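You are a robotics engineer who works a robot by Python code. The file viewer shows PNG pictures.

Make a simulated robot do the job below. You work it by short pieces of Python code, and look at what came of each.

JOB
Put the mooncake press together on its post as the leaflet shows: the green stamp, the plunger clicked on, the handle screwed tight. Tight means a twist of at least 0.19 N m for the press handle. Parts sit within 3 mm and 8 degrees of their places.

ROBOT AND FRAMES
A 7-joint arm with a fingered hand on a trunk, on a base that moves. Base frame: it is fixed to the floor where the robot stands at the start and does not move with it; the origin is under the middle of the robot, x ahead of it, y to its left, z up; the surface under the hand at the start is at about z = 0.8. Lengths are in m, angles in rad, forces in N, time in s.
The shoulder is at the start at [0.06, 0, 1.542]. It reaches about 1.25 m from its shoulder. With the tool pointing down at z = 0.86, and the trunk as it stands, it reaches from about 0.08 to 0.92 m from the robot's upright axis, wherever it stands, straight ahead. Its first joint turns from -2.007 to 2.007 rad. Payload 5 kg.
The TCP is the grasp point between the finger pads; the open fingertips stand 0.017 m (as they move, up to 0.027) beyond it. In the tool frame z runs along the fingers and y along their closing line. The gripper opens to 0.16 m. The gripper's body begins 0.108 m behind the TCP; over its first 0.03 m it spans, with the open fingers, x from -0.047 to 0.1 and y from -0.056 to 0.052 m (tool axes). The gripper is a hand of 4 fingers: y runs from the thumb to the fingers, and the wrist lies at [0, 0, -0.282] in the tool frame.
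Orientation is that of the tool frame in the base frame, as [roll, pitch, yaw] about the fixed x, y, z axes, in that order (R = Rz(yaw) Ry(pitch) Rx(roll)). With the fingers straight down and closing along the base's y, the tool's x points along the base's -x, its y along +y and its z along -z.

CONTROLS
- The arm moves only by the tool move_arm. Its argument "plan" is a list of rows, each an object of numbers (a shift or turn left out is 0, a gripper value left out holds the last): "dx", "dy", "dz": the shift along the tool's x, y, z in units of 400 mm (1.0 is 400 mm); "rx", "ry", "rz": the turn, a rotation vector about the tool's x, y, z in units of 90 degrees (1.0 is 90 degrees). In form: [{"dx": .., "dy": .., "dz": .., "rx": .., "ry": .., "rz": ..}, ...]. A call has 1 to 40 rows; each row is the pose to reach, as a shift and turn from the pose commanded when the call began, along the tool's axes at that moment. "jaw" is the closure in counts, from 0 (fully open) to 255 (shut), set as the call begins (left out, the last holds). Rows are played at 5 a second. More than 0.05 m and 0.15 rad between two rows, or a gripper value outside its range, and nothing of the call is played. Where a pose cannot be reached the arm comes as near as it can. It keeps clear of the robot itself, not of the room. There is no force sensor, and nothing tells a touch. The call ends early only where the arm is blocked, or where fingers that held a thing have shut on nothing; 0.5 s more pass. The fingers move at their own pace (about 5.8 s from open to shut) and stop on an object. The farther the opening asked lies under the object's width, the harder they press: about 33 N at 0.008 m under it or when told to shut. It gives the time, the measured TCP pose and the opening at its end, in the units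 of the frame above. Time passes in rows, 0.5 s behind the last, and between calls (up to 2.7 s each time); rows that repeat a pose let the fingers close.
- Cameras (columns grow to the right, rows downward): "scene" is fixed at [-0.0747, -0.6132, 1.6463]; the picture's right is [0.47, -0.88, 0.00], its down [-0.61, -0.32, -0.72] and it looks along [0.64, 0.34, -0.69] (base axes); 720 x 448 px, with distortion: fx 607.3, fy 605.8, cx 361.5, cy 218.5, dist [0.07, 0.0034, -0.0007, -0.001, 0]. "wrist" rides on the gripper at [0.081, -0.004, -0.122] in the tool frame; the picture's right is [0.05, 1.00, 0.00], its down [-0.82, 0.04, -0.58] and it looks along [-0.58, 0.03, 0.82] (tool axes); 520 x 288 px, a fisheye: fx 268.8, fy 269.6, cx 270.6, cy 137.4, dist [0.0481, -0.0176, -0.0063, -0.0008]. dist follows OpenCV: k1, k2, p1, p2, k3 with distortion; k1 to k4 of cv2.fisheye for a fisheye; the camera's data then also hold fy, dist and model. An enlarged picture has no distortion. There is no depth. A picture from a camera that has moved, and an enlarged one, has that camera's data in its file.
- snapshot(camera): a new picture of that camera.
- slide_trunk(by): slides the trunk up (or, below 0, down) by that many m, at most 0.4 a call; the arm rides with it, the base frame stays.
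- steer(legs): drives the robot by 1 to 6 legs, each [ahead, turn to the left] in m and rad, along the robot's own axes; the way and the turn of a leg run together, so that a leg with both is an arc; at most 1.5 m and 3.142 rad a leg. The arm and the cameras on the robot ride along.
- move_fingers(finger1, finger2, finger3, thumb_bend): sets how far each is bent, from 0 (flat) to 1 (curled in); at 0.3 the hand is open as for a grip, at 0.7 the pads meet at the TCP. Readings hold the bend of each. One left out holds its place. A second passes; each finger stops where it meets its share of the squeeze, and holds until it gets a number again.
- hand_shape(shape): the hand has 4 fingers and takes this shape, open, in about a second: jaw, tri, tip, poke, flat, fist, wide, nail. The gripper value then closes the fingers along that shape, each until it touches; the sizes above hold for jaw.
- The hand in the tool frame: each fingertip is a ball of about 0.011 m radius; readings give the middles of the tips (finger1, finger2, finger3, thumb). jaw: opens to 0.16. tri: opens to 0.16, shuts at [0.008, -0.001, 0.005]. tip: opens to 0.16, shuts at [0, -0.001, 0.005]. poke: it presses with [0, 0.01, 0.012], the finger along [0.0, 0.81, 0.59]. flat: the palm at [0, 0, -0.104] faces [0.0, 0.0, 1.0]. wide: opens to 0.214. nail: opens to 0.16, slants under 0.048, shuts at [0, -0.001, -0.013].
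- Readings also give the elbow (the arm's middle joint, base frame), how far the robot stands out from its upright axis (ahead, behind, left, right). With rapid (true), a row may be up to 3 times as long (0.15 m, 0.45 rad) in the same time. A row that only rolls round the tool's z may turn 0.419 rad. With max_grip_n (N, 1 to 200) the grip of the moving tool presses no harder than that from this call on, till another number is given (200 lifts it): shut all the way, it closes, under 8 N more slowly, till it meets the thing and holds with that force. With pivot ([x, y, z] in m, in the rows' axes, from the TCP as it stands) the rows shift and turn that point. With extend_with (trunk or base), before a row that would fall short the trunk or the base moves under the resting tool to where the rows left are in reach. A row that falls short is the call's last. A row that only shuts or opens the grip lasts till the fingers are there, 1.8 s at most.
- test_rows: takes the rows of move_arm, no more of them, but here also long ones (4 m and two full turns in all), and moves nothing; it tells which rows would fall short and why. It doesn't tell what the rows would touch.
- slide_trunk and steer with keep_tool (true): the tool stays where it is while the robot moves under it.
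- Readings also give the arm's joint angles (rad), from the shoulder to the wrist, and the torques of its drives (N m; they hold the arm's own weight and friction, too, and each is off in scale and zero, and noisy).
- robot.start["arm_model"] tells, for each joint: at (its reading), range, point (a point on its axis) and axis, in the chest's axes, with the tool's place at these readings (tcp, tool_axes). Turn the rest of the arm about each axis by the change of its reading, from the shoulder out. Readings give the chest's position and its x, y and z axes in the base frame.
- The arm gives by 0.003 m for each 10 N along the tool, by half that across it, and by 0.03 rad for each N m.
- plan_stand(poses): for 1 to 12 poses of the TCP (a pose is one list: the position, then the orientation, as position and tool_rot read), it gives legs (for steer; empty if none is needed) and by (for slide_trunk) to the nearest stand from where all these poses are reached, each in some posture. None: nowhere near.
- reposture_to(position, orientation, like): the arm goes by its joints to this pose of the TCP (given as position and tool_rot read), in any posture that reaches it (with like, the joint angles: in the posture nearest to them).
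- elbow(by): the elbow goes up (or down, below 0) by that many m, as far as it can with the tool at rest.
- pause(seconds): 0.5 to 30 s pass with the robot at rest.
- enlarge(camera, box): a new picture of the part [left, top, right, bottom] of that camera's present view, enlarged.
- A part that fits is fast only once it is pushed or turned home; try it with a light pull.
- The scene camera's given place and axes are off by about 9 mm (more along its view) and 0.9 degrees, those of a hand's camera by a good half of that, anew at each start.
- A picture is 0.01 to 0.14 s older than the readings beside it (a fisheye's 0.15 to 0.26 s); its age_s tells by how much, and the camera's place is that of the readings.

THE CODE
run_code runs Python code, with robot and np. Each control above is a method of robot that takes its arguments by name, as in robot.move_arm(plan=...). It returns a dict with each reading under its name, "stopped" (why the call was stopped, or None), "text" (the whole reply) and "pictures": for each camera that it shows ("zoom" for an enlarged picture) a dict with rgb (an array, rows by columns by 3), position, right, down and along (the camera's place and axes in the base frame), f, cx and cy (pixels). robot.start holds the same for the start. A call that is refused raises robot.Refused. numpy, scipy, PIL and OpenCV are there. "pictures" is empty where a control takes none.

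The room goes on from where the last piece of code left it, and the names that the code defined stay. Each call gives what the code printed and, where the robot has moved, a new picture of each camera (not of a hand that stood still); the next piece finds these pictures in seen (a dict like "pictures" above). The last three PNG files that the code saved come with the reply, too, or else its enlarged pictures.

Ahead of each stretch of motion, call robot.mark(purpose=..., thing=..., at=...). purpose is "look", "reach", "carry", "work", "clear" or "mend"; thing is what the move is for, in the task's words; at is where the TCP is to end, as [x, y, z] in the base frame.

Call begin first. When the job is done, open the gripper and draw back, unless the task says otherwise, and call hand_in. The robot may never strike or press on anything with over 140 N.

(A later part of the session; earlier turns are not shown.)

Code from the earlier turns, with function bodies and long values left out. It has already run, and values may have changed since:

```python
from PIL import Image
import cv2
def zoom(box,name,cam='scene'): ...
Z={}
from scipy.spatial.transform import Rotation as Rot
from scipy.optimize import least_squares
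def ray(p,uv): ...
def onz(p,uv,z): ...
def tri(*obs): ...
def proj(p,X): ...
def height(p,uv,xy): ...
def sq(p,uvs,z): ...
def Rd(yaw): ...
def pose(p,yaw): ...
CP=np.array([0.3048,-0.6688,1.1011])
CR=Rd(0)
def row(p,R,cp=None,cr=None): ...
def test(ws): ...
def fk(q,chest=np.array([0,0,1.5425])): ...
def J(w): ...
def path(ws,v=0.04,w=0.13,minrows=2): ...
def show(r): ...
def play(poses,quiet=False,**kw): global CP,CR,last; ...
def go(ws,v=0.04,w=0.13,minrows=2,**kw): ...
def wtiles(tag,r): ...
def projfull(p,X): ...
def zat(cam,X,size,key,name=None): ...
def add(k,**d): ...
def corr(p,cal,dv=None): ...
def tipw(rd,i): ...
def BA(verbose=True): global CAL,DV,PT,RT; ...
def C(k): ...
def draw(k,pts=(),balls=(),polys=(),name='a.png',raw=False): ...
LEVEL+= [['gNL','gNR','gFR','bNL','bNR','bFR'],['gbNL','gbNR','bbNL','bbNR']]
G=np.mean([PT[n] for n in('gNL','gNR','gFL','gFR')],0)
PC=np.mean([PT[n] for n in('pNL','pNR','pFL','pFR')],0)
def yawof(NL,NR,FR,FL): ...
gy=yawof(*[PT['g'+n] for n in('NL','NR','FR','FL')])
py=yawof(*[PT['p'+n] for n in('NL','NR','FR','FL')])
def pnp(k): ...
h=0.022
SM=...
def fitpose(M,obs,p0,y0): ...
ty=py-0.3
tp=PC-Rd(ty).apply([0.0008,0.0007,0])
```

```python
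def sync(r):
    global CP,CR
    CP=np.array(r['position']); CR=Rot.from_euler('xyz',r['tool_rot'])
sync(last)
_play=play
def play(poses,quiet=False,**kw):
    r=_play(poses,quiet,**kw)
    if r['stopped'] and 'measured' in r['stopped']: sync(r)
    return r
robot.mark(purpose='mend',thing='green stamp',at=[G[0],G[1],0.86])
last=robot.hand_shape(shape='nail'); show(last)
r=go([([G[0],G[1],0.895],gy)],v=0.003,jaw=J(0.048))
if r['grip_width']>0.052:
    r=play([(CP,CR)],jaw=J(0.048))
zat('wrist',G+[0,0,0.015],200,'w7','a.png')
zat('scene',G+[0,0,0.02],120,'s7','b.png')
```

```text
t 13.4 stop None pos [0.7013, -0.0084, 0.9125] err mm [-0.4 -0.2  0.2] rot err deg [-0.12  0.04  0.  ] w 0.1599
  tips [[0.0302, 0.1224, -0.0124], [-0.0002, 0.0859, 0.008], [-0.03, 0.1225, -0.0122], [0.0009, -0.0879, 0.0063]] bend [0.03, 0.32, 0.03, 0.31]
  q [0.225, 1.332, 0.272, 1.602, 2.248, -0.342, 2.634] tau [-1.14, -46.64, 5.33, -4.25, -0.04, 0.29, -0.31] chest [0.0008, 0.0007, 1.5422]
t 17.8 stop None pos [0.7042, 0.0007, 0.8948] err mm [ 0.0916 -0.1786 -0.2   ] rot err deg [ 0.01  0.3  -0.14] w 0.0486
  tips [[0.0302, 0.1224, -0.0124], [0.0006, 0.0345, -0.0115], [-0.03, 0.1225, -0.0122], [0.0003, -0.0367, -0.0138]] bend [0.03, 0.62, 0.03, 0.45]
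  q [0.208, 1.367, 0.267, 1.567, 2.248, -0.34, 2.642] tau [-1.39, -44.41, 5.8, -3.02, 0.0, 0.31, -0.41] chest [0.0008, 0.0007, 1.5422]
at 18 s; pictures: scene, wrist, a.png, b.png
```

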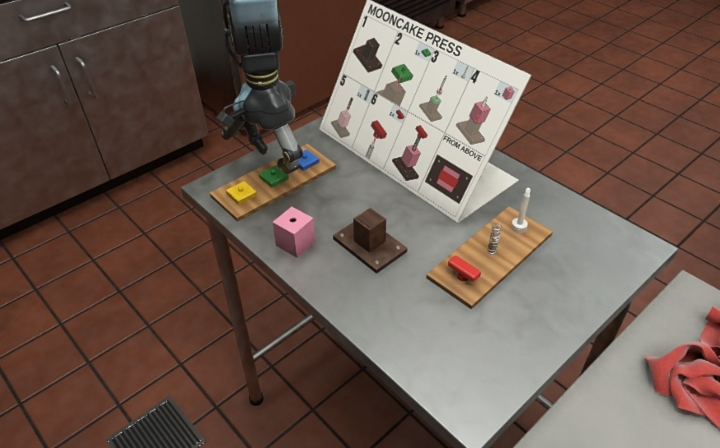

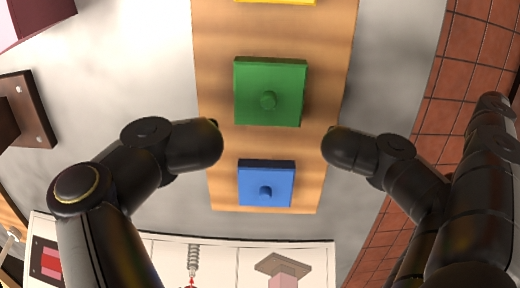

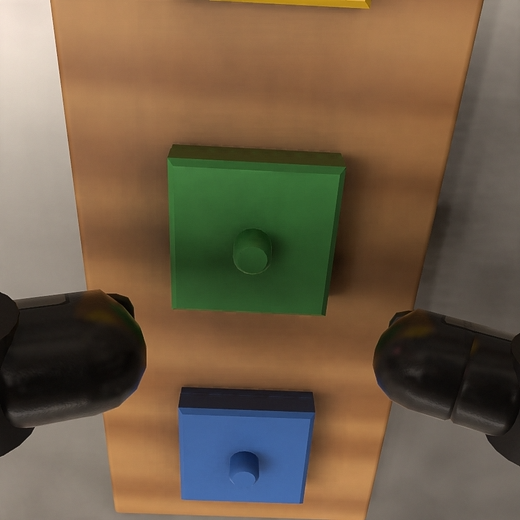

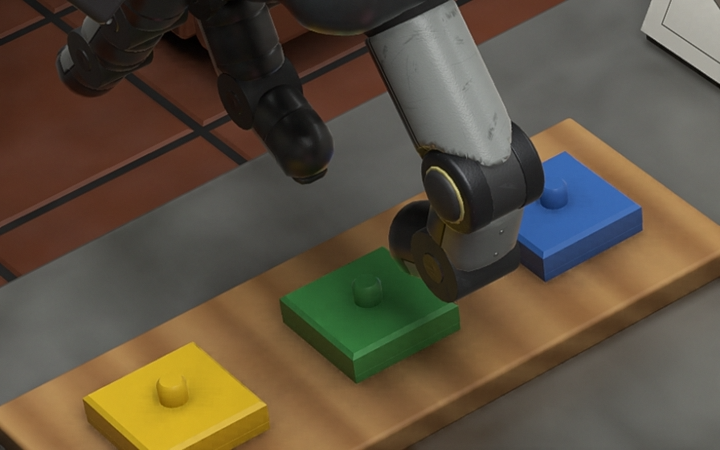

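```python
Gp,GR=fitpose(SM,{'w7':dict(NR=(167,157),NL=(347,167),FR=(172,308),FL=(326,315),bNR=(173,144),bNL=(343,154)),'s7':dict(NL=(279,299),NR=(354,361),bNR=(356,382),bNL=(282,319))},G,gy)
zat('scene',tipw(last,1)+[0,-0.02,-0.005],70,'sn','a.png')
zat('wrist',tipw(last,3),80,'wnt','b.png')
zat('wrist',tipw(last,1),80,'wnf','c.png')
```

```text
pos [0.7013 0.0002 0.8507] rpy [  0.6   0.9 -20.6] maxres 0.7 in tool [ 0.0023 -0.0014  0.0441]
at 18 s; pictures: a.png, b.png, c.png
```

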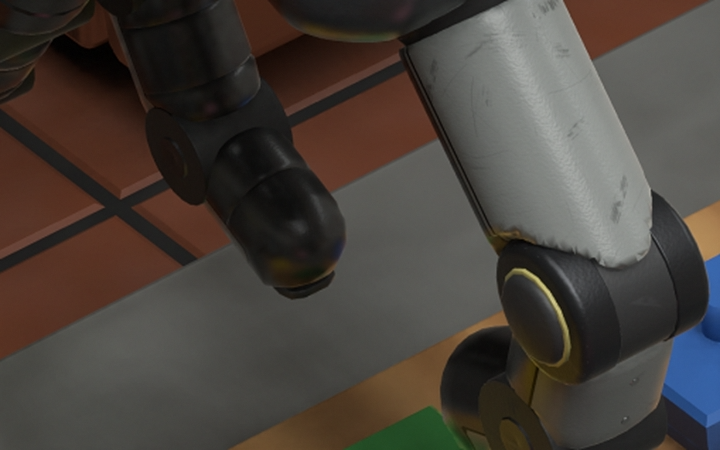

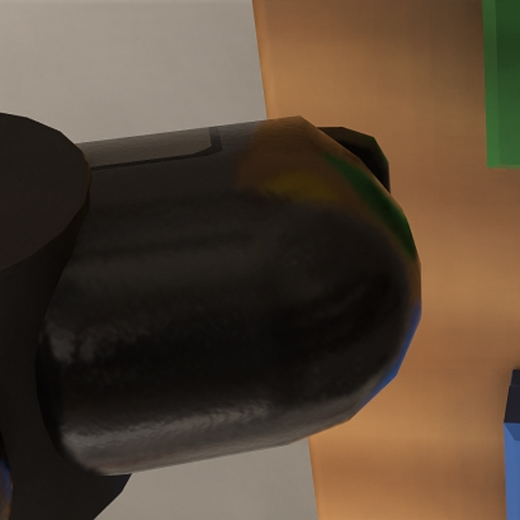

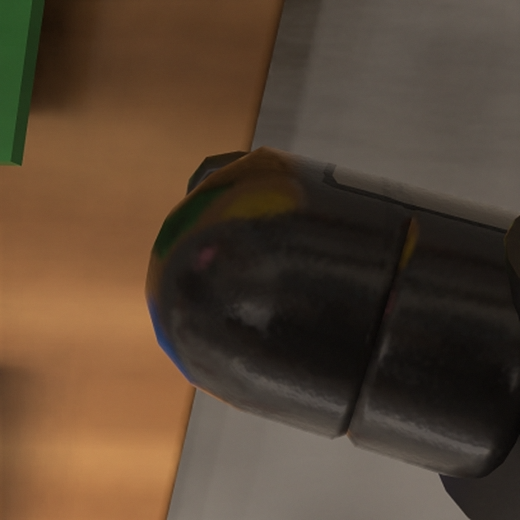

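```python
def intool(X,rd): return Rot.from_euler('xyz',rd['tool_rot']).inv().apply(np.array(X)-rd['position'])
def ontoolx(k,uv,x=0):
    o,d=ray(corr(Z[k],CAL),uv); rd=Z[k]['read']; T=Rot.from_euler('xyz',rd['tool_rot']); o=intool(o,rd); d=T.inv().apply(d); return o+d*(x-o[0])/d[0]
print('finger nail tip',ontoolx('sn',(312,293)),ontoolx('wnf',(187,190)))
print('finger ball tip',ontoolx('wnf',(146,290)), 'scene centre',ontoolx('sn',(291,232)))
print('thumb nail',ontoolx('wnt',(389,172)),'ball tip',ontoolx('wnt',(421,290)))
print('tip shape: thumb nail',ontoolx('s3',(462,343)),ontoolx('s4',(440,323)), 'finger',ontoolx('s2',(289,186)))
draw('sn',balls=[(tipw(last,1),0.011),(tipw(last,3),0.012)],raw=True)
draw('w7',balls=[(tipw(last,1),0.011),(tipw(last,3),0.012)],raw=True,name='b.png')
```

```text
finger nail tip [0.     0.0278 0.    ] [0.     0.0294 0.0014]
finger ball tip [ 0.      0.0236 -0.013 ] scene centre [ 0.      0.0327 -0.0122]
thumb nail [ 0.     -0.028   0.0029] ball tip [ 0.     -0.0228 -0.0137]
tip shape: thumb nail [ 0.     -0.0537  0.0157] [ 0.     -0.0413  0.0145] finger [0.     0.04   0.0198]
at 18 s; pictures: a.png, b.png
```

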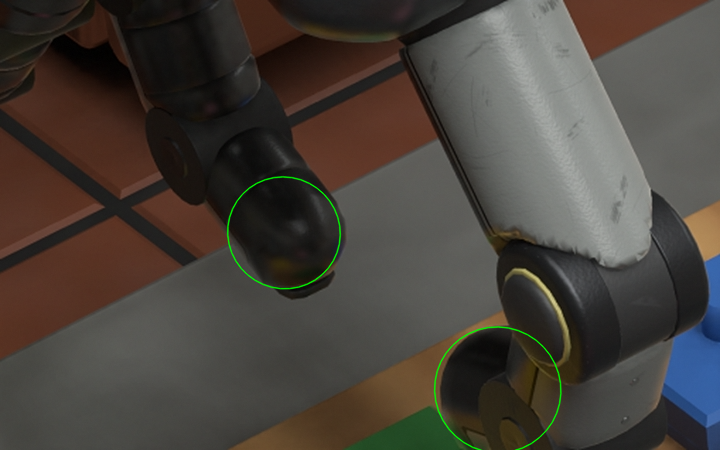

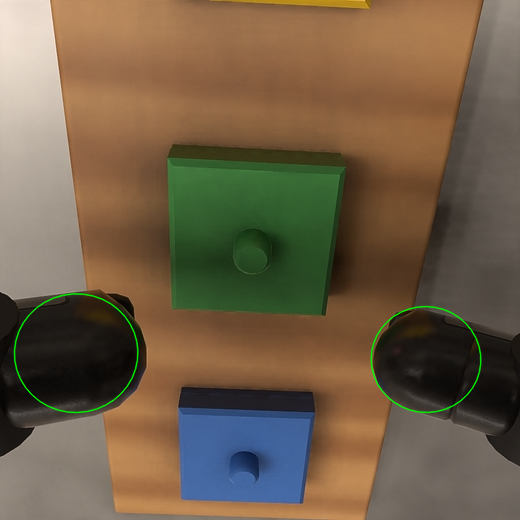

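```python
t=CP+CR.apply([0.0018,-0.0012,0])
robot.mark(purpose='mend',thing='green stamp',at=[t[0],t[1],0.850])
r=go([([t[0],t[1],0.868],gy),([t[0],t[1],0.8495],gy)],v=0.009)
zat('wrist',G,160,'w8','a.png')
zat('scene',G,120,'s8','b.png')
```

```text
t 19.4 stop None pos [0.7023, -0.0002, 0.8505] err mm [ 0.2971 -0.5817  1.    ] rot err deg [ 0.01  0.3  -0.14] w 0.0485
  tips [[0.0302, 0.1224, -0.0124], [0.0006, 0.0345, -0.0115], [-0.03, 0.1225, -0.0122], [0.0003, -0.0367, -0.0138]] bend [0.03, 0.62, 0.03, 0.45]
  q [0.197, 1.449, 0.253, 1.497, 2.239, -0.323, 2.642] tau [-2.36, -41.71, 3.89, -3.22, -0.05, 0.14, -0.38] chest [-0.0, 0.0002, 1.5415]
at 19 s; pictures: scene, wrist, a.png, b.png
```

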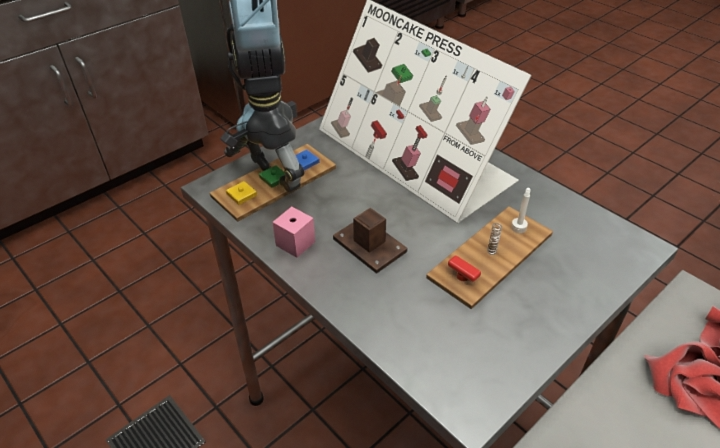

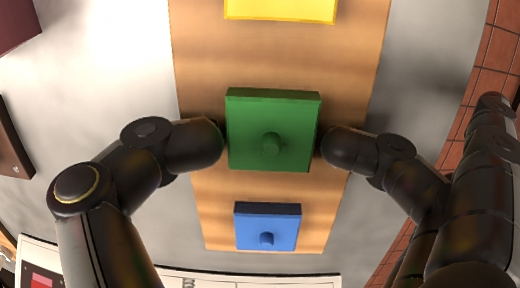

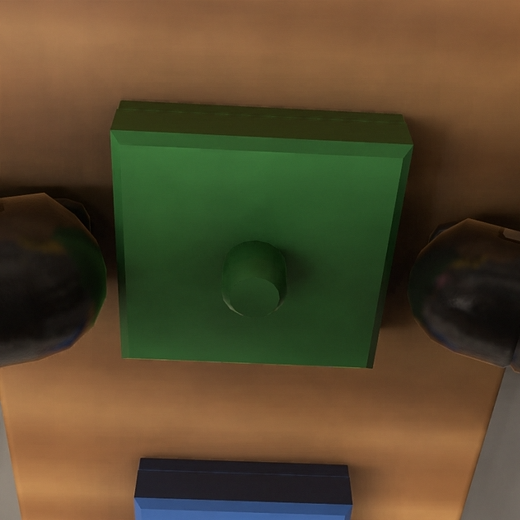

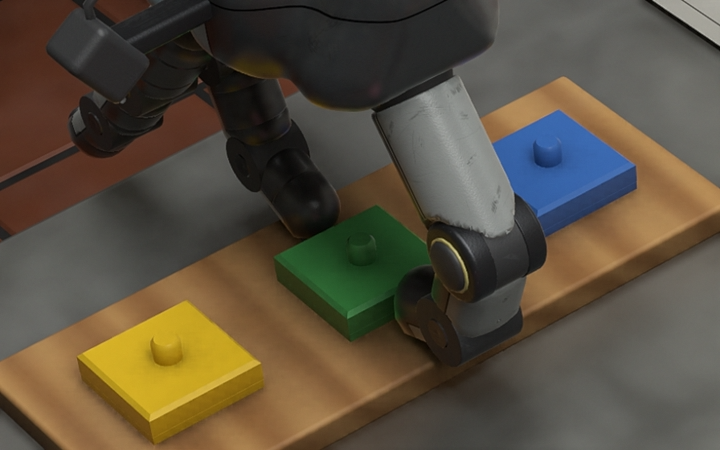

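```python
def taus(n=40):
    A=np.array([robot.enlarge(camera='wrist',box=[0,0,60,60]).get('joint torques',[np.nan]*7) for _ in range(n)]); return A.mean(0),A.std(0)
import time
t0=time.time(); s=robot.snapshot(camera='wrist'); print(s.keys(),time.time()-t0)
print([robot.snapshot(camera='wrist').get('joint torques') for _ in range(4)])
fitpose(SM,{'w8':dict(NR=(110,129),NL=(413,144),FR=(122,357),FL=(373,368),bNR=(121,100),bNL=(403,114))},G,gy)
zat('wrist',tipw(last,3),80,'wnt2','b.png')
zat('wrist',tipw(last,1),80,'wnf2','c.png')
print([(Z[k]['cx'],Z[k]['cy']) for k in('wnt','wnt2','wnf','wnf2')])
```

```text
dict_keys(['stopped', 'text', 'taken', 'pictures']) 1.3823251724243164
[None, None, None, None]
pos [0.7024 0.0006 0.8489] rpy [  0.2  -0.3 -20.6] maxres 1.3 in tool [0.0002 0.0008 0.0016]
[(704.5, 243.1), (710.3, 249.5), (-160.0, 223.9), (-148.5, 236.8)]
at 19 s; pictures: b.png, c.png
```

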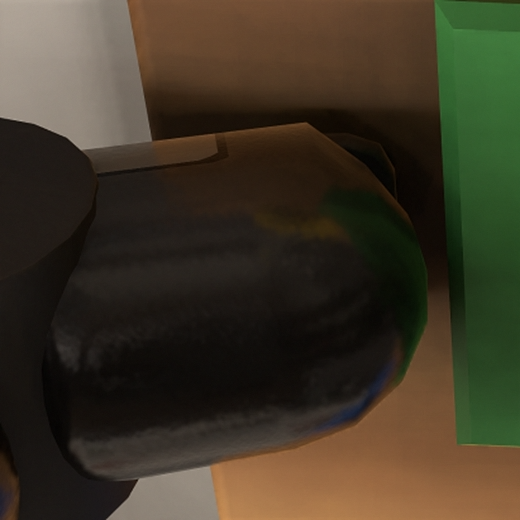

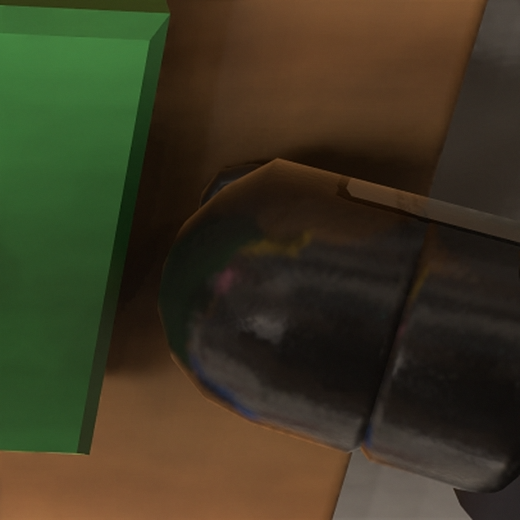

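```python
r=play([(CP+[0,0,-0.002],CR)])
zat('wrist',G,160,'w9','a.png')
print([(Z[k]['f'],Z[k]['cx'],Z[k]['cy']) for k in('w8','w9')])
```

```text
t 20.0 stop None pos [0.7024, -0.0002, 0.8501] err mm [ 0.3971 -0.5817  2.6   ] rot err deg [ 0.09  0.15 -0.14] w 0.0484
  tips [[0.0302, 0.1224, -0.0124], [0.0006, 0.0345, -0.0115], [-0.03, 0.1225, -0.0122], [0.0003, -0.0367, -0.0138]] bend [0.03, 0.62, 0.03, 0.44]
  q [0.195, 1.449, 0.251, 1.496, 2.238, -0.321, 2.644] tau [-1.9, -40.56, 4.05, -2.46, -0.09, 0.62, -0.26] chest [-0.0002, 0.0003, 1.5415]
[(828.9, 251.6, 257.8), (828.9, 251.6, 257.8)]
at 20 s; pictures: scene, wrist, a.png
```

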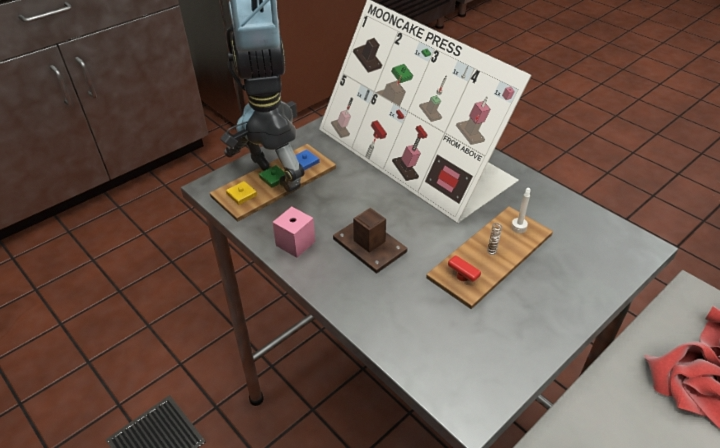

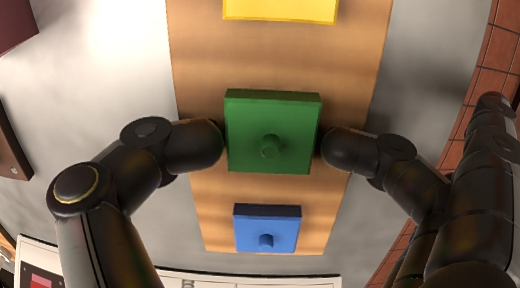

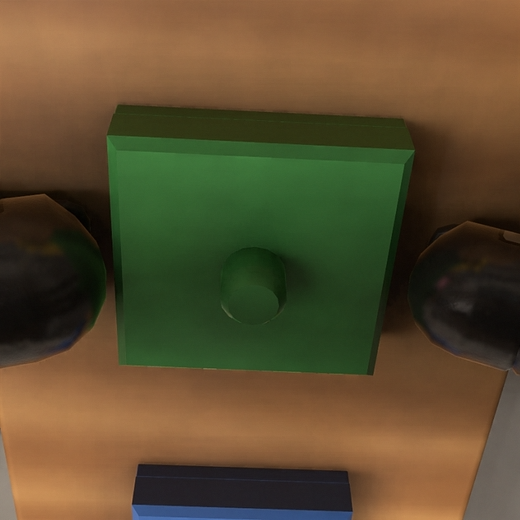

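```python
r=play([(CP,CR)],jaw=255,max_grip_n=5)
zat('wrist',G,160,'w10','a.png')
```

```text
t 21.3 stop None pos [0.702, -0.0002, 0.8493] err mm [-0.0029 -0.5817  1.8   ] rot err deg [-0.2  -0.11  0.09] w 0.0415
  tips [[0.0303, 0.1128, -0.0052], [-0.0001, 0.0312, -0.0123], [-0.0298, 0.1118, -0.0033], [-0.0004, -0.033, -0.0146]] bend [0.12, 0.65, 0.12, 0.5]
  q [0.188, 1.449, 0.244, 1.497, 2.236, -0.314, 2.651] tau [-2.31, -41.0, 4.2, -3.35, -0.05, 0.71, -0.26] chest [-0.0, 0.0001, 1.5414]
at 21 s; pictures: scene, wrist, a.png
```

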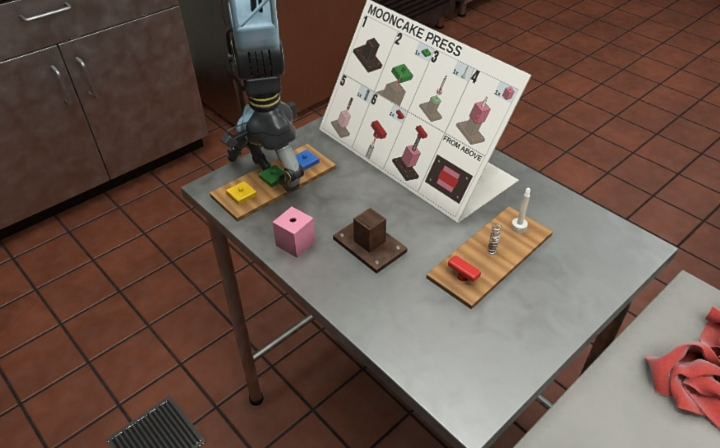

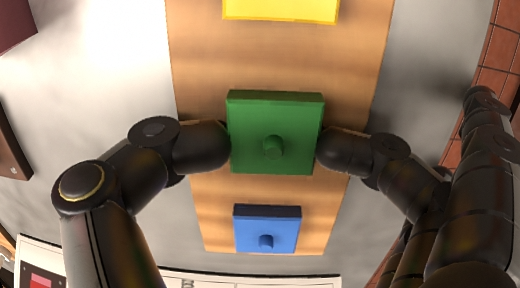

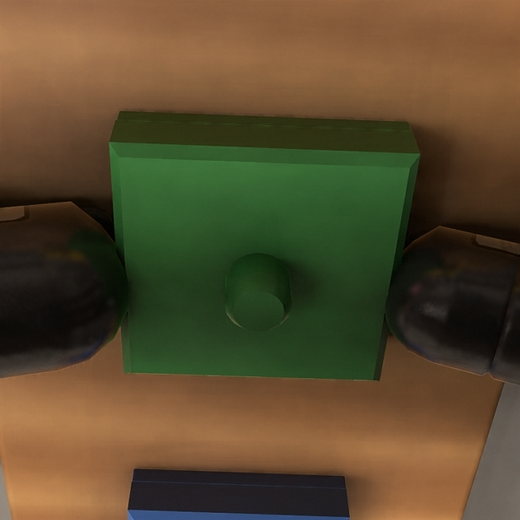

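```python
robot.mark(purpose='carry',thing='green stamp',at=[PC[0],PC[1],0.906])
BOX=[195,55,355,215]
def zbox(key,box=BOX,cam='wrist',name=None):
    z=robot.enlarge(camera=cam,box=box)['pictures']['zoom']; z['cam']=cam; z['read']={k:v for k,v in last.items() if k!='pictures'}; Z[key]=z
    if name: Image.fromarray(z['rgb']).save(name)
    return z
zbox('g0',name='a.png')
r=go([(CP+[0,0,0.010],gy)],v=0.005)
zbox('g1',name='b.png')
```

```text
t 22.6 stop None pos [0.7016, -0.0008, 0.8579] err mm [-0.4029 -1.1817  0.4   ] rot err deg [ 0.07 -0.09  0.04] w 0.04
  tips [[0.0301, 0.1017, 0.0017], [-0.0006, 0.0309, -0.0119], [-0.0296, 0.1018, 0.0006], [-0.0001, -0.0313, -0.0142]] bend [0.22, 0.64, 0.21, 0.5]
  q [0.19, 1.431, 0.246, 1.515, 2.238, -0.314, 2.653] tau [-0.22, -45.8, 4.77, -3.2, -0.18, 0.33, -0.39] chest [0.0004, 0.0003, 1.5414]
at 23 s; pictures: scene, wrist, a.png, b.png
```

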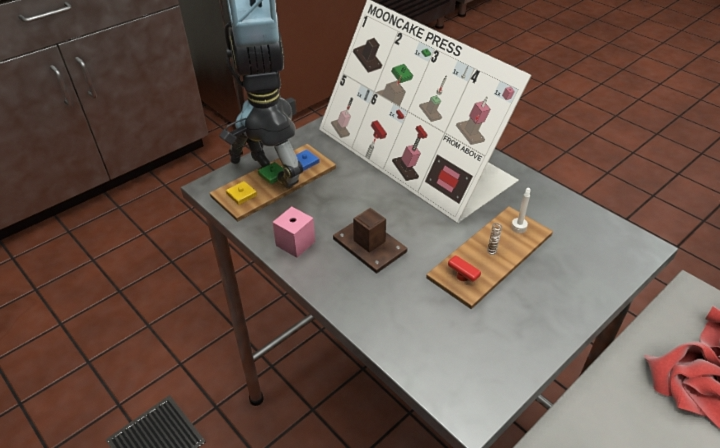

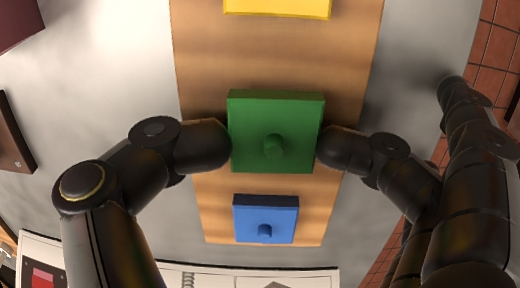

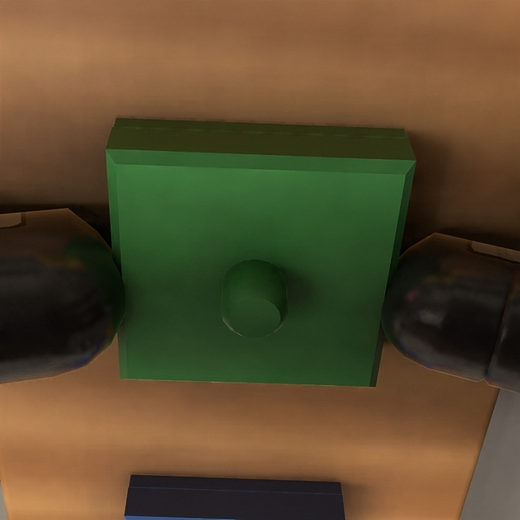

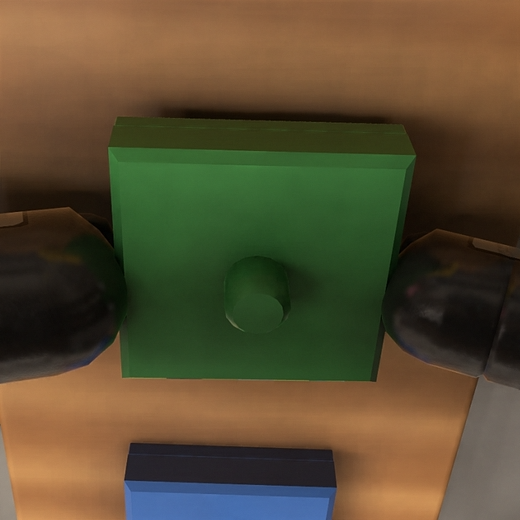

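```python
r=go([(CP+[0,0,0.008],gy)],v=0.002)
zbox('g2',name='a.png')
a,b=Z['g1']['rgb'].astype(int),Z['g2']['rgb'].astype(int)
Image.fromarray(np.clip(128+2*(a-b),0,255).astype(np.uint8)).save('b.png')
```

```text
t 24.1 stop None pos [0.7013, -0.0001, 0.8674] err mm [-0.7029 -0.4817  1.9   ] rot err deg [ 0.07 -0.09  0.04] w 0.04
  tips [[0.0301, 0.1017, 0.0017], [-0.0006, 0.0309, -0.0119], [-0.0297, 0.0999, 0.0017], [-0.0001, -0.0313, -0.0142]] bend [0.22, 0.64, 0.22, 0.5]
  q [0.192, 1.414, 0.246, 1.532, 2.238, -0.312, 2.655] tau [-1.28, -45.1, 5.34, -4.48, -0.08, 0.16, -0.33] chest [0.0004, 0.0003, 1.5414]
at 24 s; pictures: scene, wrist, a.png, b.png
```

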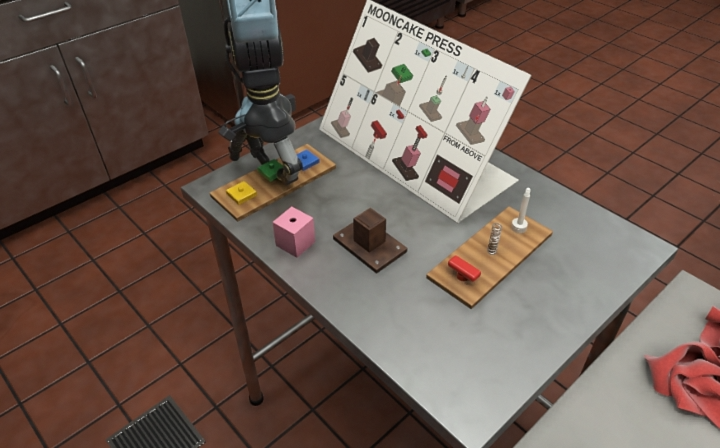

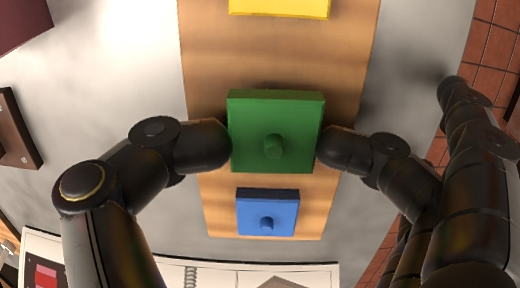

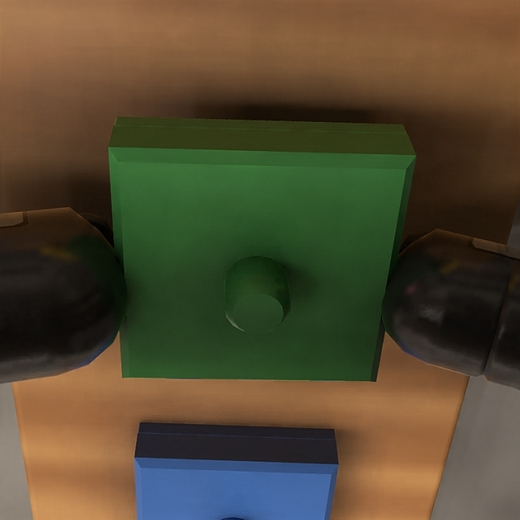

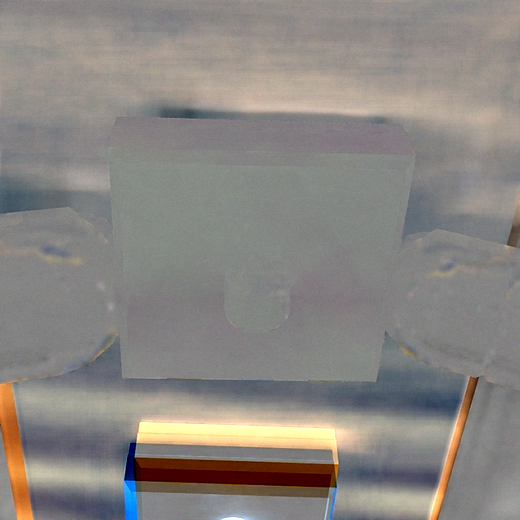

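```python
Sp,SR=fitpose(SM,{'g2':dict(NR=(108,147),NL=(416,155),FR=(123,377),FL=(377,381),bNR=(118,117),bNL=(404,125))},G,gy)
st=intool(Sp,last); dyaw=SR.as_euler('xyz',degrees=True)[2]-gy
ty=py-dyaw; tp=PC-Rd(ty).apply([st[0],st[1],0]); print(ty,tp)
r=go([([CP[0]-0.003,CP[1]-0.012,0.895],gy),([0.67,-0.12,0.93],ty),([tp[0]+0.002,tp[1]+0.008,0.93],ty),([tp[0],tp[1],0.916],ty)],v=0.018)
zat('wrist',PC+[0,0,0.005],170,'w11','a.png')
zat('scene',PC+[0,0,0.005],110,'s11','b.png')
```

```text
pos [0.7011 0.002  0.867 ] rpy [ -1.1  -0.3 -19.8] maxres 1.1 in tool [0.0009 0.0019 0.0004]
-19.510821284788015 [ 0.6333 -0.2599  0.9059]
t 28.2 stop None pos [0.6326, -0.2624, 0.9147] err mm [-0.656  -2.5157 -1.3   ] rot err deg [-0.07  0.08 -0.06] w 0.0401
  tips [[0.0301, 0.1017, 0.0017], [0.0005, 0.0299, -0.0128], [-0.0297, 0.0999, 0.0017], [-0.0001, -0.0333, -0.0141]] bend [0.22, 0.65, 0.23, 0.5]
  q [0.653, 1.319, 0.281, 1.644, 2.154, -0.33, 2.293] tau [-2.45, -45.73, 5.56, -3.25, -0.13, 0.31, -0.38] chest [0.0005, -0.0002, 1.5414]
at 28 s; pictures: scene, wrist, a.png, b.png
```

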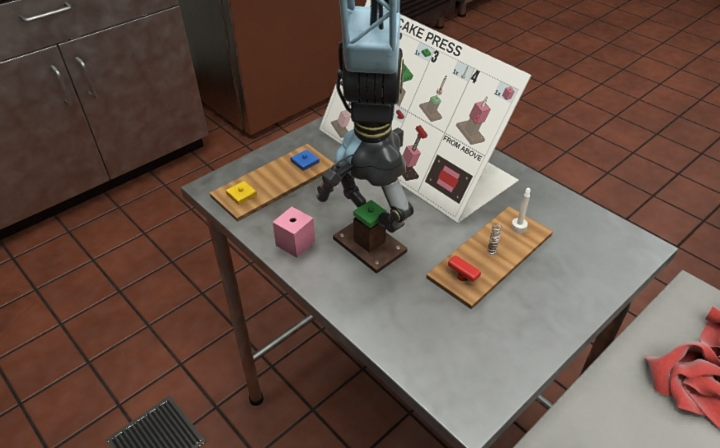

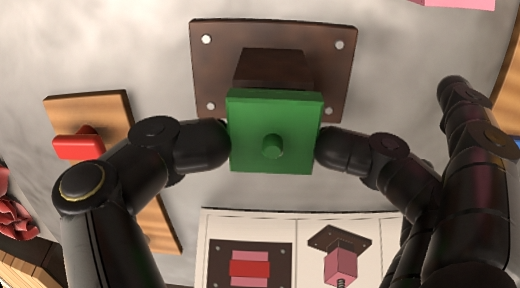

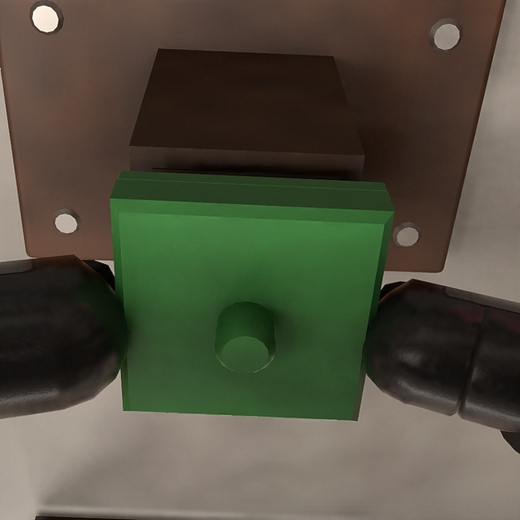

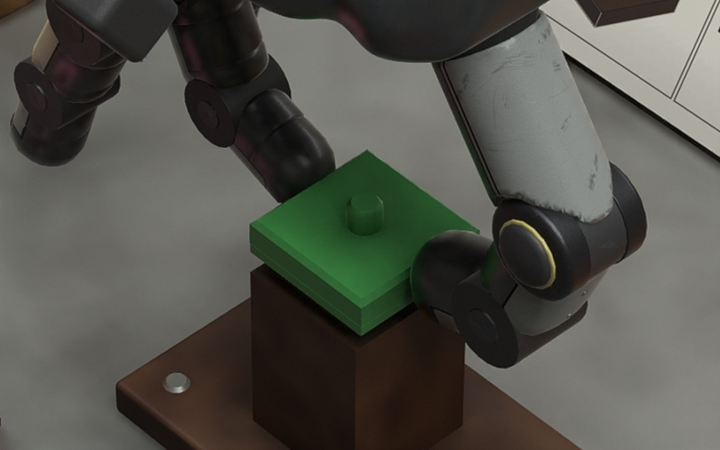

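```python
add('w11',pNR=(130.5,145),pNL=(364,155),pbNR=(159,48.5),pbNL=(334,56),sNR=(45,18),sNL=(447,35.5),sFR=(65.5,222.5),sFL=(407,236.5))
add('w2post',sFL=(343.5,451.5))
add('s6',pNL=(251,273),pNR=(357,351),pFR=(467,278),pFL=(361.5,201.5),sNL=(176.5,381))
LEVEL[3].append('sFL')
BA(False)
PC=np.mean([PT[n] for n in('pNL','pNR','pFL','pFR')],0); py=yawof(*[PT['p'+n] for n in('NL','NR','FR','FL')]); print(PC,py)
Sp,SR=fitpose(SM,{'w11':dict(NR=(111,198),NL=(394,211),FR=(123,410),FL=(358,421),bNR=(121,171),bNL=(384,183)),'s11':dict(NL=(249,226),NR=(361,308),bNR=(361,336),bNL=(251,254),FL=(367,151),FR=(480,232))},PC,py)
print('offset mm',(Sp-PC)*1000)
```

```text
cal [-0.0005 -0.0027  0.0147  0.0026  0.0024 -0.001  -0.0033  0.0014  0.0064  0.0062  0.0007  0.0057] 
sd  [0.0021 0.0018 0.0025 0.0018 0.0023 0.0015 0.0006 0.0006 0.0011 0.002  0.0022 0.0015] RT [0.0106 0.0115]
rms px 0.48511826245910306 []
dv {0.0: array([-0. ,  0.1,  0. ,  0.4, -0. ,  0.1]), 4.1: array([-0.5, -1.2, -0.3, -2. ,  0.5, -0.3]), 6.8: array([ 0. , -0.6, -0.2,  0.3, -0.1, -0.5]), 8.2: array([ 0.2,  0.3, -0.2,  0.2,  0.1,  0.3]), 28.2: array([ 0.3,  1.6,  0.9,  0.6, -0.3,  0.2])}
[ 0.6312 -0.2589  0.907 ] -19.033454302014285
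pos [ 0.6342 -0.2593  0.9145] rpy [  0.7  -1.9 -19.4] maxres 6.2 in tool [-0.0004  0.0035  0.0002]
offset mm [ 3.0163 -0.3598  7.5029]
at 28 s; pictures: none, as the robot has not moved
```

```python
def crop(k,box,s=3,name='a.png',polys=(),pts=()):
    c=C(k); l,t,r,b=box; im=cv2.resize(Z[k]['rgb'][t:b,l:r],None,fx=s,fy=s,interpolation=cv2.INTER_CUBIC)
    im=np.ascontiguousarray((255*(im/255.)**0.7).astype(np.uint8))
    for P in polys: cv2.polylines(im,[np.round(((proj(c,np.array(P))-[l,t]+.5)*s-.5)*16).astype(np.int32)],True,(255,0,255),1,cv2.LINE_AA,4)
    for X in pts: cv2.drawMarker(im,tuple(int(round(a)) for a in (proj(c,X)-[l,t]+.5)*s-.5),(0,255,255),cv2.MARKER_CROSS,11,1)
    Image.fromarray(im).save(name)
def sqp(c,R,h,z): return [c+R.apply([a*h,b*h,z]) for a,b in((-1,-1),(-1,1),(1,1),(1,-1))]
Sp,SR=fitpose(SM,{'w11':dict(NR=(111,198),NL=(394,211),FR=(123,410),FL=(358,421),bNR=(121,171),bNL=(384,183))},PC,py); print((Sp-PC)*1000)
pol=[sqp(Sp,SR,.022,0),sqp(Sp,SR,.022,.0093),[PT[n] for n in('pNL','pNR','pFR','pFL')]]
crop('s11',(230,135,510,375),3,'a.png',pol); crop('s11',(230,135,510,375),3,'b.png'); crop('w11',(90,120,410,440),2,'c.png',pol)
```

```text
pos [ 0.6325 -0.2586  0.918 ] rpy [  0.7  -0.4 -19.3] maxres 1.3 in tool [ 0.0013  0.0035 -0.0033]
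[ 1.3823  0.3044 10.9708]
at 28 s; pictures: a.png, b.png, c.png
```

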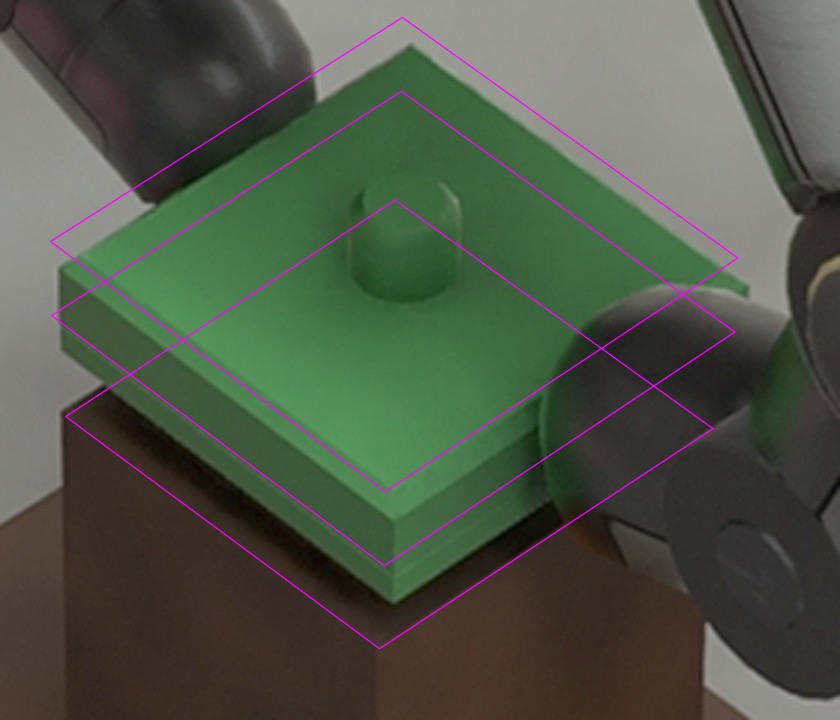

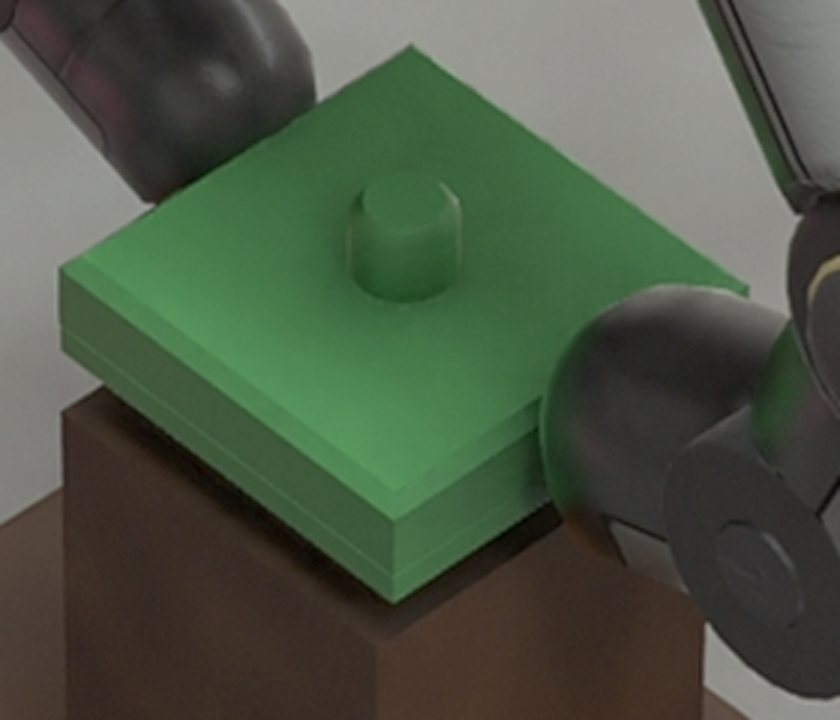

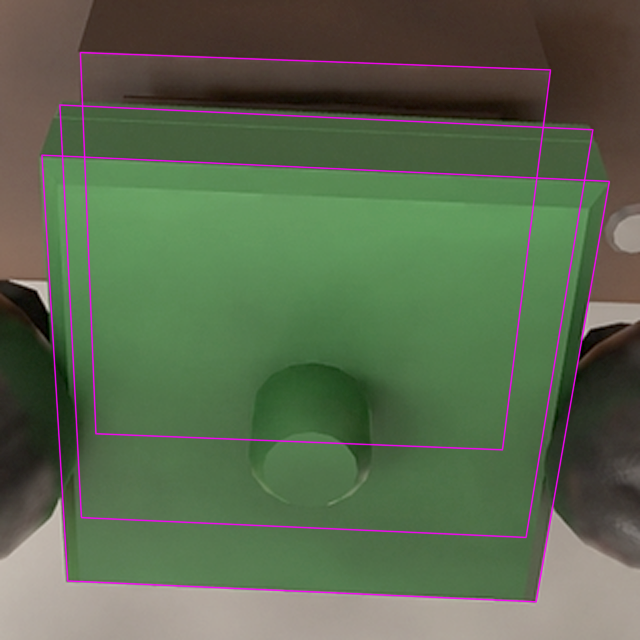

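```python
ty+=0.3
r=go([(CP+[-0.0026,0.0002,-0.004],ty)],v=0.004)
zbox('w12',[185,35,355,205],name='a.png')
zat('scene',PC+[0,0,0.005],100,'s12','b.png')
```

```text
t 29.1 stop None pos [0.6309, -0.2604, 0.9116] err mm [ 0.244  -0.7157 -0.4   ] rot err deg [-0.07  0.08  0.1 ] w 0.0401
  tips [[0.0301, 0.1017, 0.0017], [0.0005, 0.0299, -0.0128], [-0.0297, 0.0999, 0.0017], [-0.0001, -0.0333, -0.0141]] bend [0.22, 0.65, 0.23, 0.5]
  q [0.648, 1.323, 0.276, 1.644, 2.147, -0.323, 2.295] tau [-1.61, -44.41, 5.24, -2.98, -0.17, 0.29, -0.32] chest [0.0004, -0.0, 1.5414]
at 29 s; pictures: scene, wrist, a.png, b.png
```

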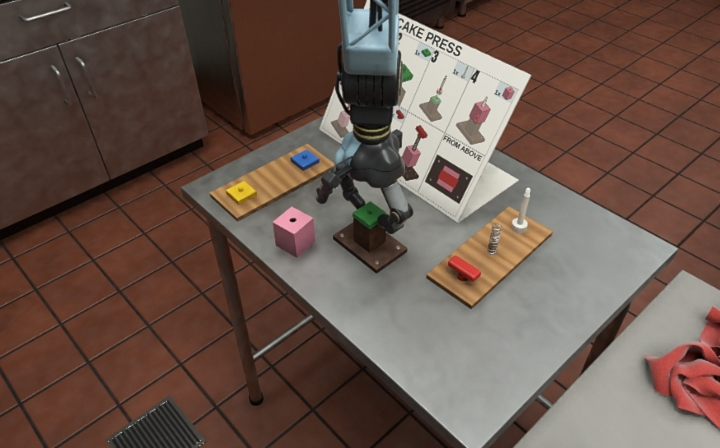

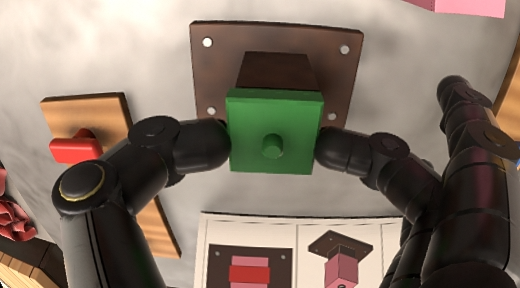

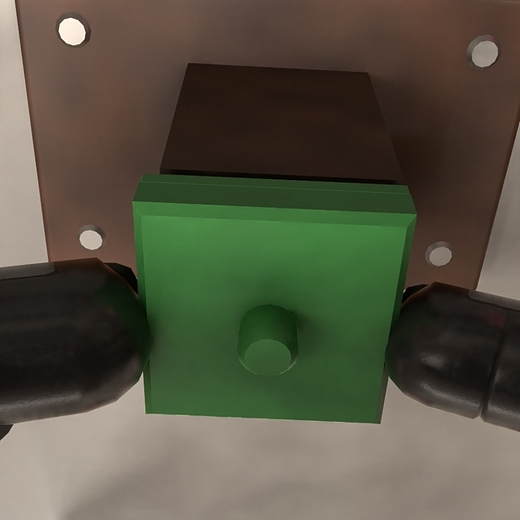

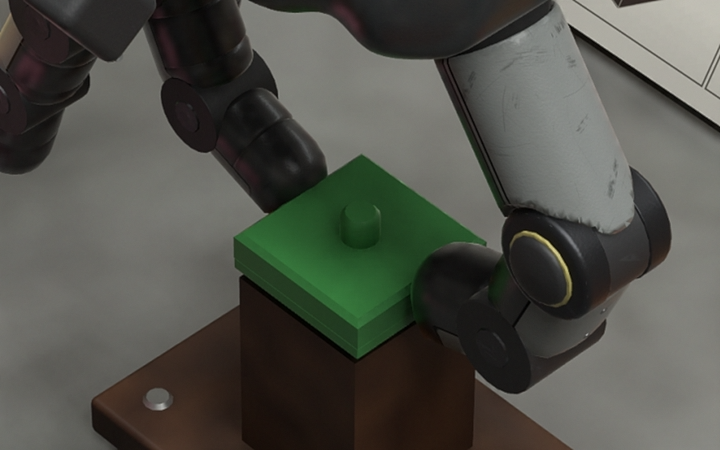

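```python
p0=CP.copy()
r=play([(p0+[0.0008,0.0007,-0.0007],CR),(p0+[0.0008,0.0007,-0.0025],CR),(p0+[0.0008,0.0007,-0.0045],CR)])
zbox('w13',[185,35,355,205],name='a.png')
zat('scene',PC+[0,0,0.005],100,'s13','b.png')
```

```text
t 30.0 stop None pos [0.6327, -0.26, 0.9089] err mm [ 1.244  -1.0157  1.4   ] rot err deg [-0.21  0.01  0.1 ] w 0.0402
  tips [[0.0301, 0.1017, 0.0017], [0.0005, 0.0299, -0.0128], [-0.0297, 0.0999, 0.0017], [-0.0001, -0.0333, -0.0141]] bend [0.22, 0.65, 0.23, 0.5]
  q [0.644, 1.332, 0.274, 1.637, 2.147, -0.323, 2.295] tau [-1.45, -44.27, 6.33, -2.66, 0.02, 0.43, -0.38] chest [0.0004, 0.0002, 1.5414]
at 30 s; pictures: scene, wrist, a.png, b.png
```

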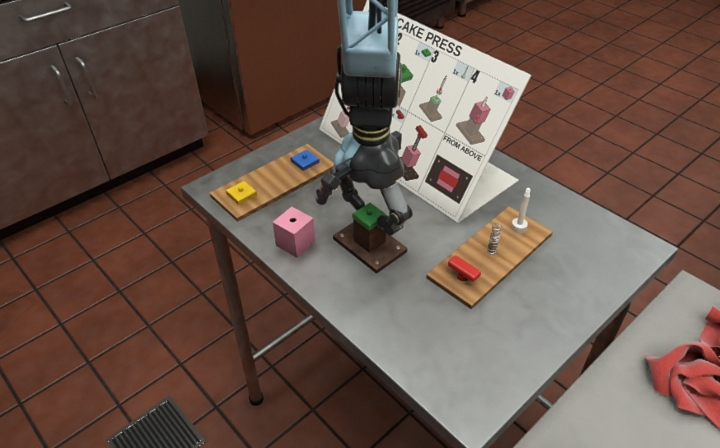

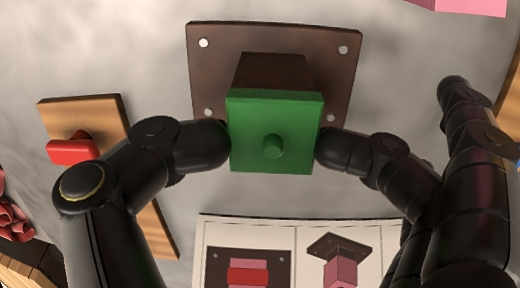

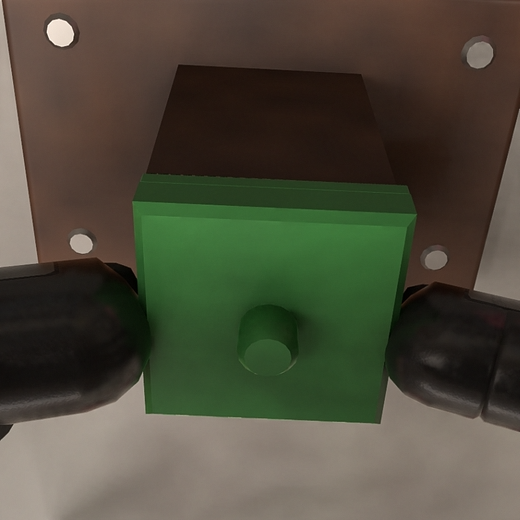

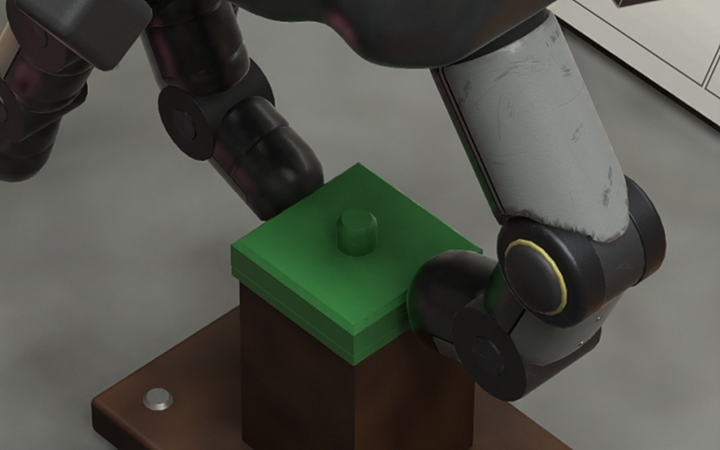

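```python
r=play([(CP+[0.0001,-0.0002,-0.0013],CR)])
zbox('w14',[185,35,355,205])
zat('scene',PC+[0,0,0.005],100,'s14','a.png')
robot.mark(purpose='clear',thing='green stamp',at=[CP[0],CP[1],0.96])
r=play([(CP,CR)],jaw=J(0.054),quiet=True); print(r['grip_width'])
if r['grip_width']>0.048:
    r=go([(CP+[0,0,0.055],ty)],v=0.025)
    zat('scene',PC+[0,0,0.005],100,'s15','b.png')
    zat('wrist',PC+[0,0,0.005],120,'w15','c.png')
    pl=PT['plt']
    test([([pl[0],pl[1],1.0],71),([pl[0],pl[1],0.883],71),([pl[0],pl[1],1.03],71)])
```

```text
t 30.7 stop None pos [0.6312, -0.2581, 0.9081] err mm [-0.356   1.0843  1.9   ] rot err deg [-0.21  0.01  0.1 ] w 0.0405
  tips [[0.0301, 0.1017, 0.0017], [0.0005, 0.0299, -0.0128], [-0.0297, 0.0999, 0.0017], [-0.0001, -0.0333, -0.0141]] bend [0.22, 0.65, 0.23, 0.5]
  q [0.642, 1.332, 0.272, 1.637, 2.145, -0.319, 2.299] tau [-1.61, -40.95, 6.13, -1.87, 0.05, -0.09, -0.36] chest [0.0004, 0.0001, 1.5414]
0.0535
t 33.4 stop None pos [0.6301, -0.2592, 0.9613] err mm [-1.456  -0.0157  0.1   ] rot err deg [-0.16 -0.19  0.21] w 0.054
  tips [[0.0295, 0.1254, -0.0144], [0.0007, 0.0378, -0.0067], [-0.0297, 0.1257, -0.015], [-0.0002, -0.0403, -0.0089]] bend [0.01, 0.59, 0.01, 0.42]
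  q [0.672, 1.236, 0.305, 1.716, 2.162, -0.353, 2.283] tau [-0.48, -42.37, 6.21, -3.96, -0.03, 0.21, -0.47] chest [0.0003, -0.0, 1.5414]
every row is in reach
fingertips at the last pose, as now bent (base frame): [[0.665, -0.481, 1.046], [0.757, -0.481, 1.038], [0.684, -0.424, 1.046], [0.83, -0.506, 1.041]]
at 33 s; pictures: scene, wrist, a.png, b.png, c.png
```

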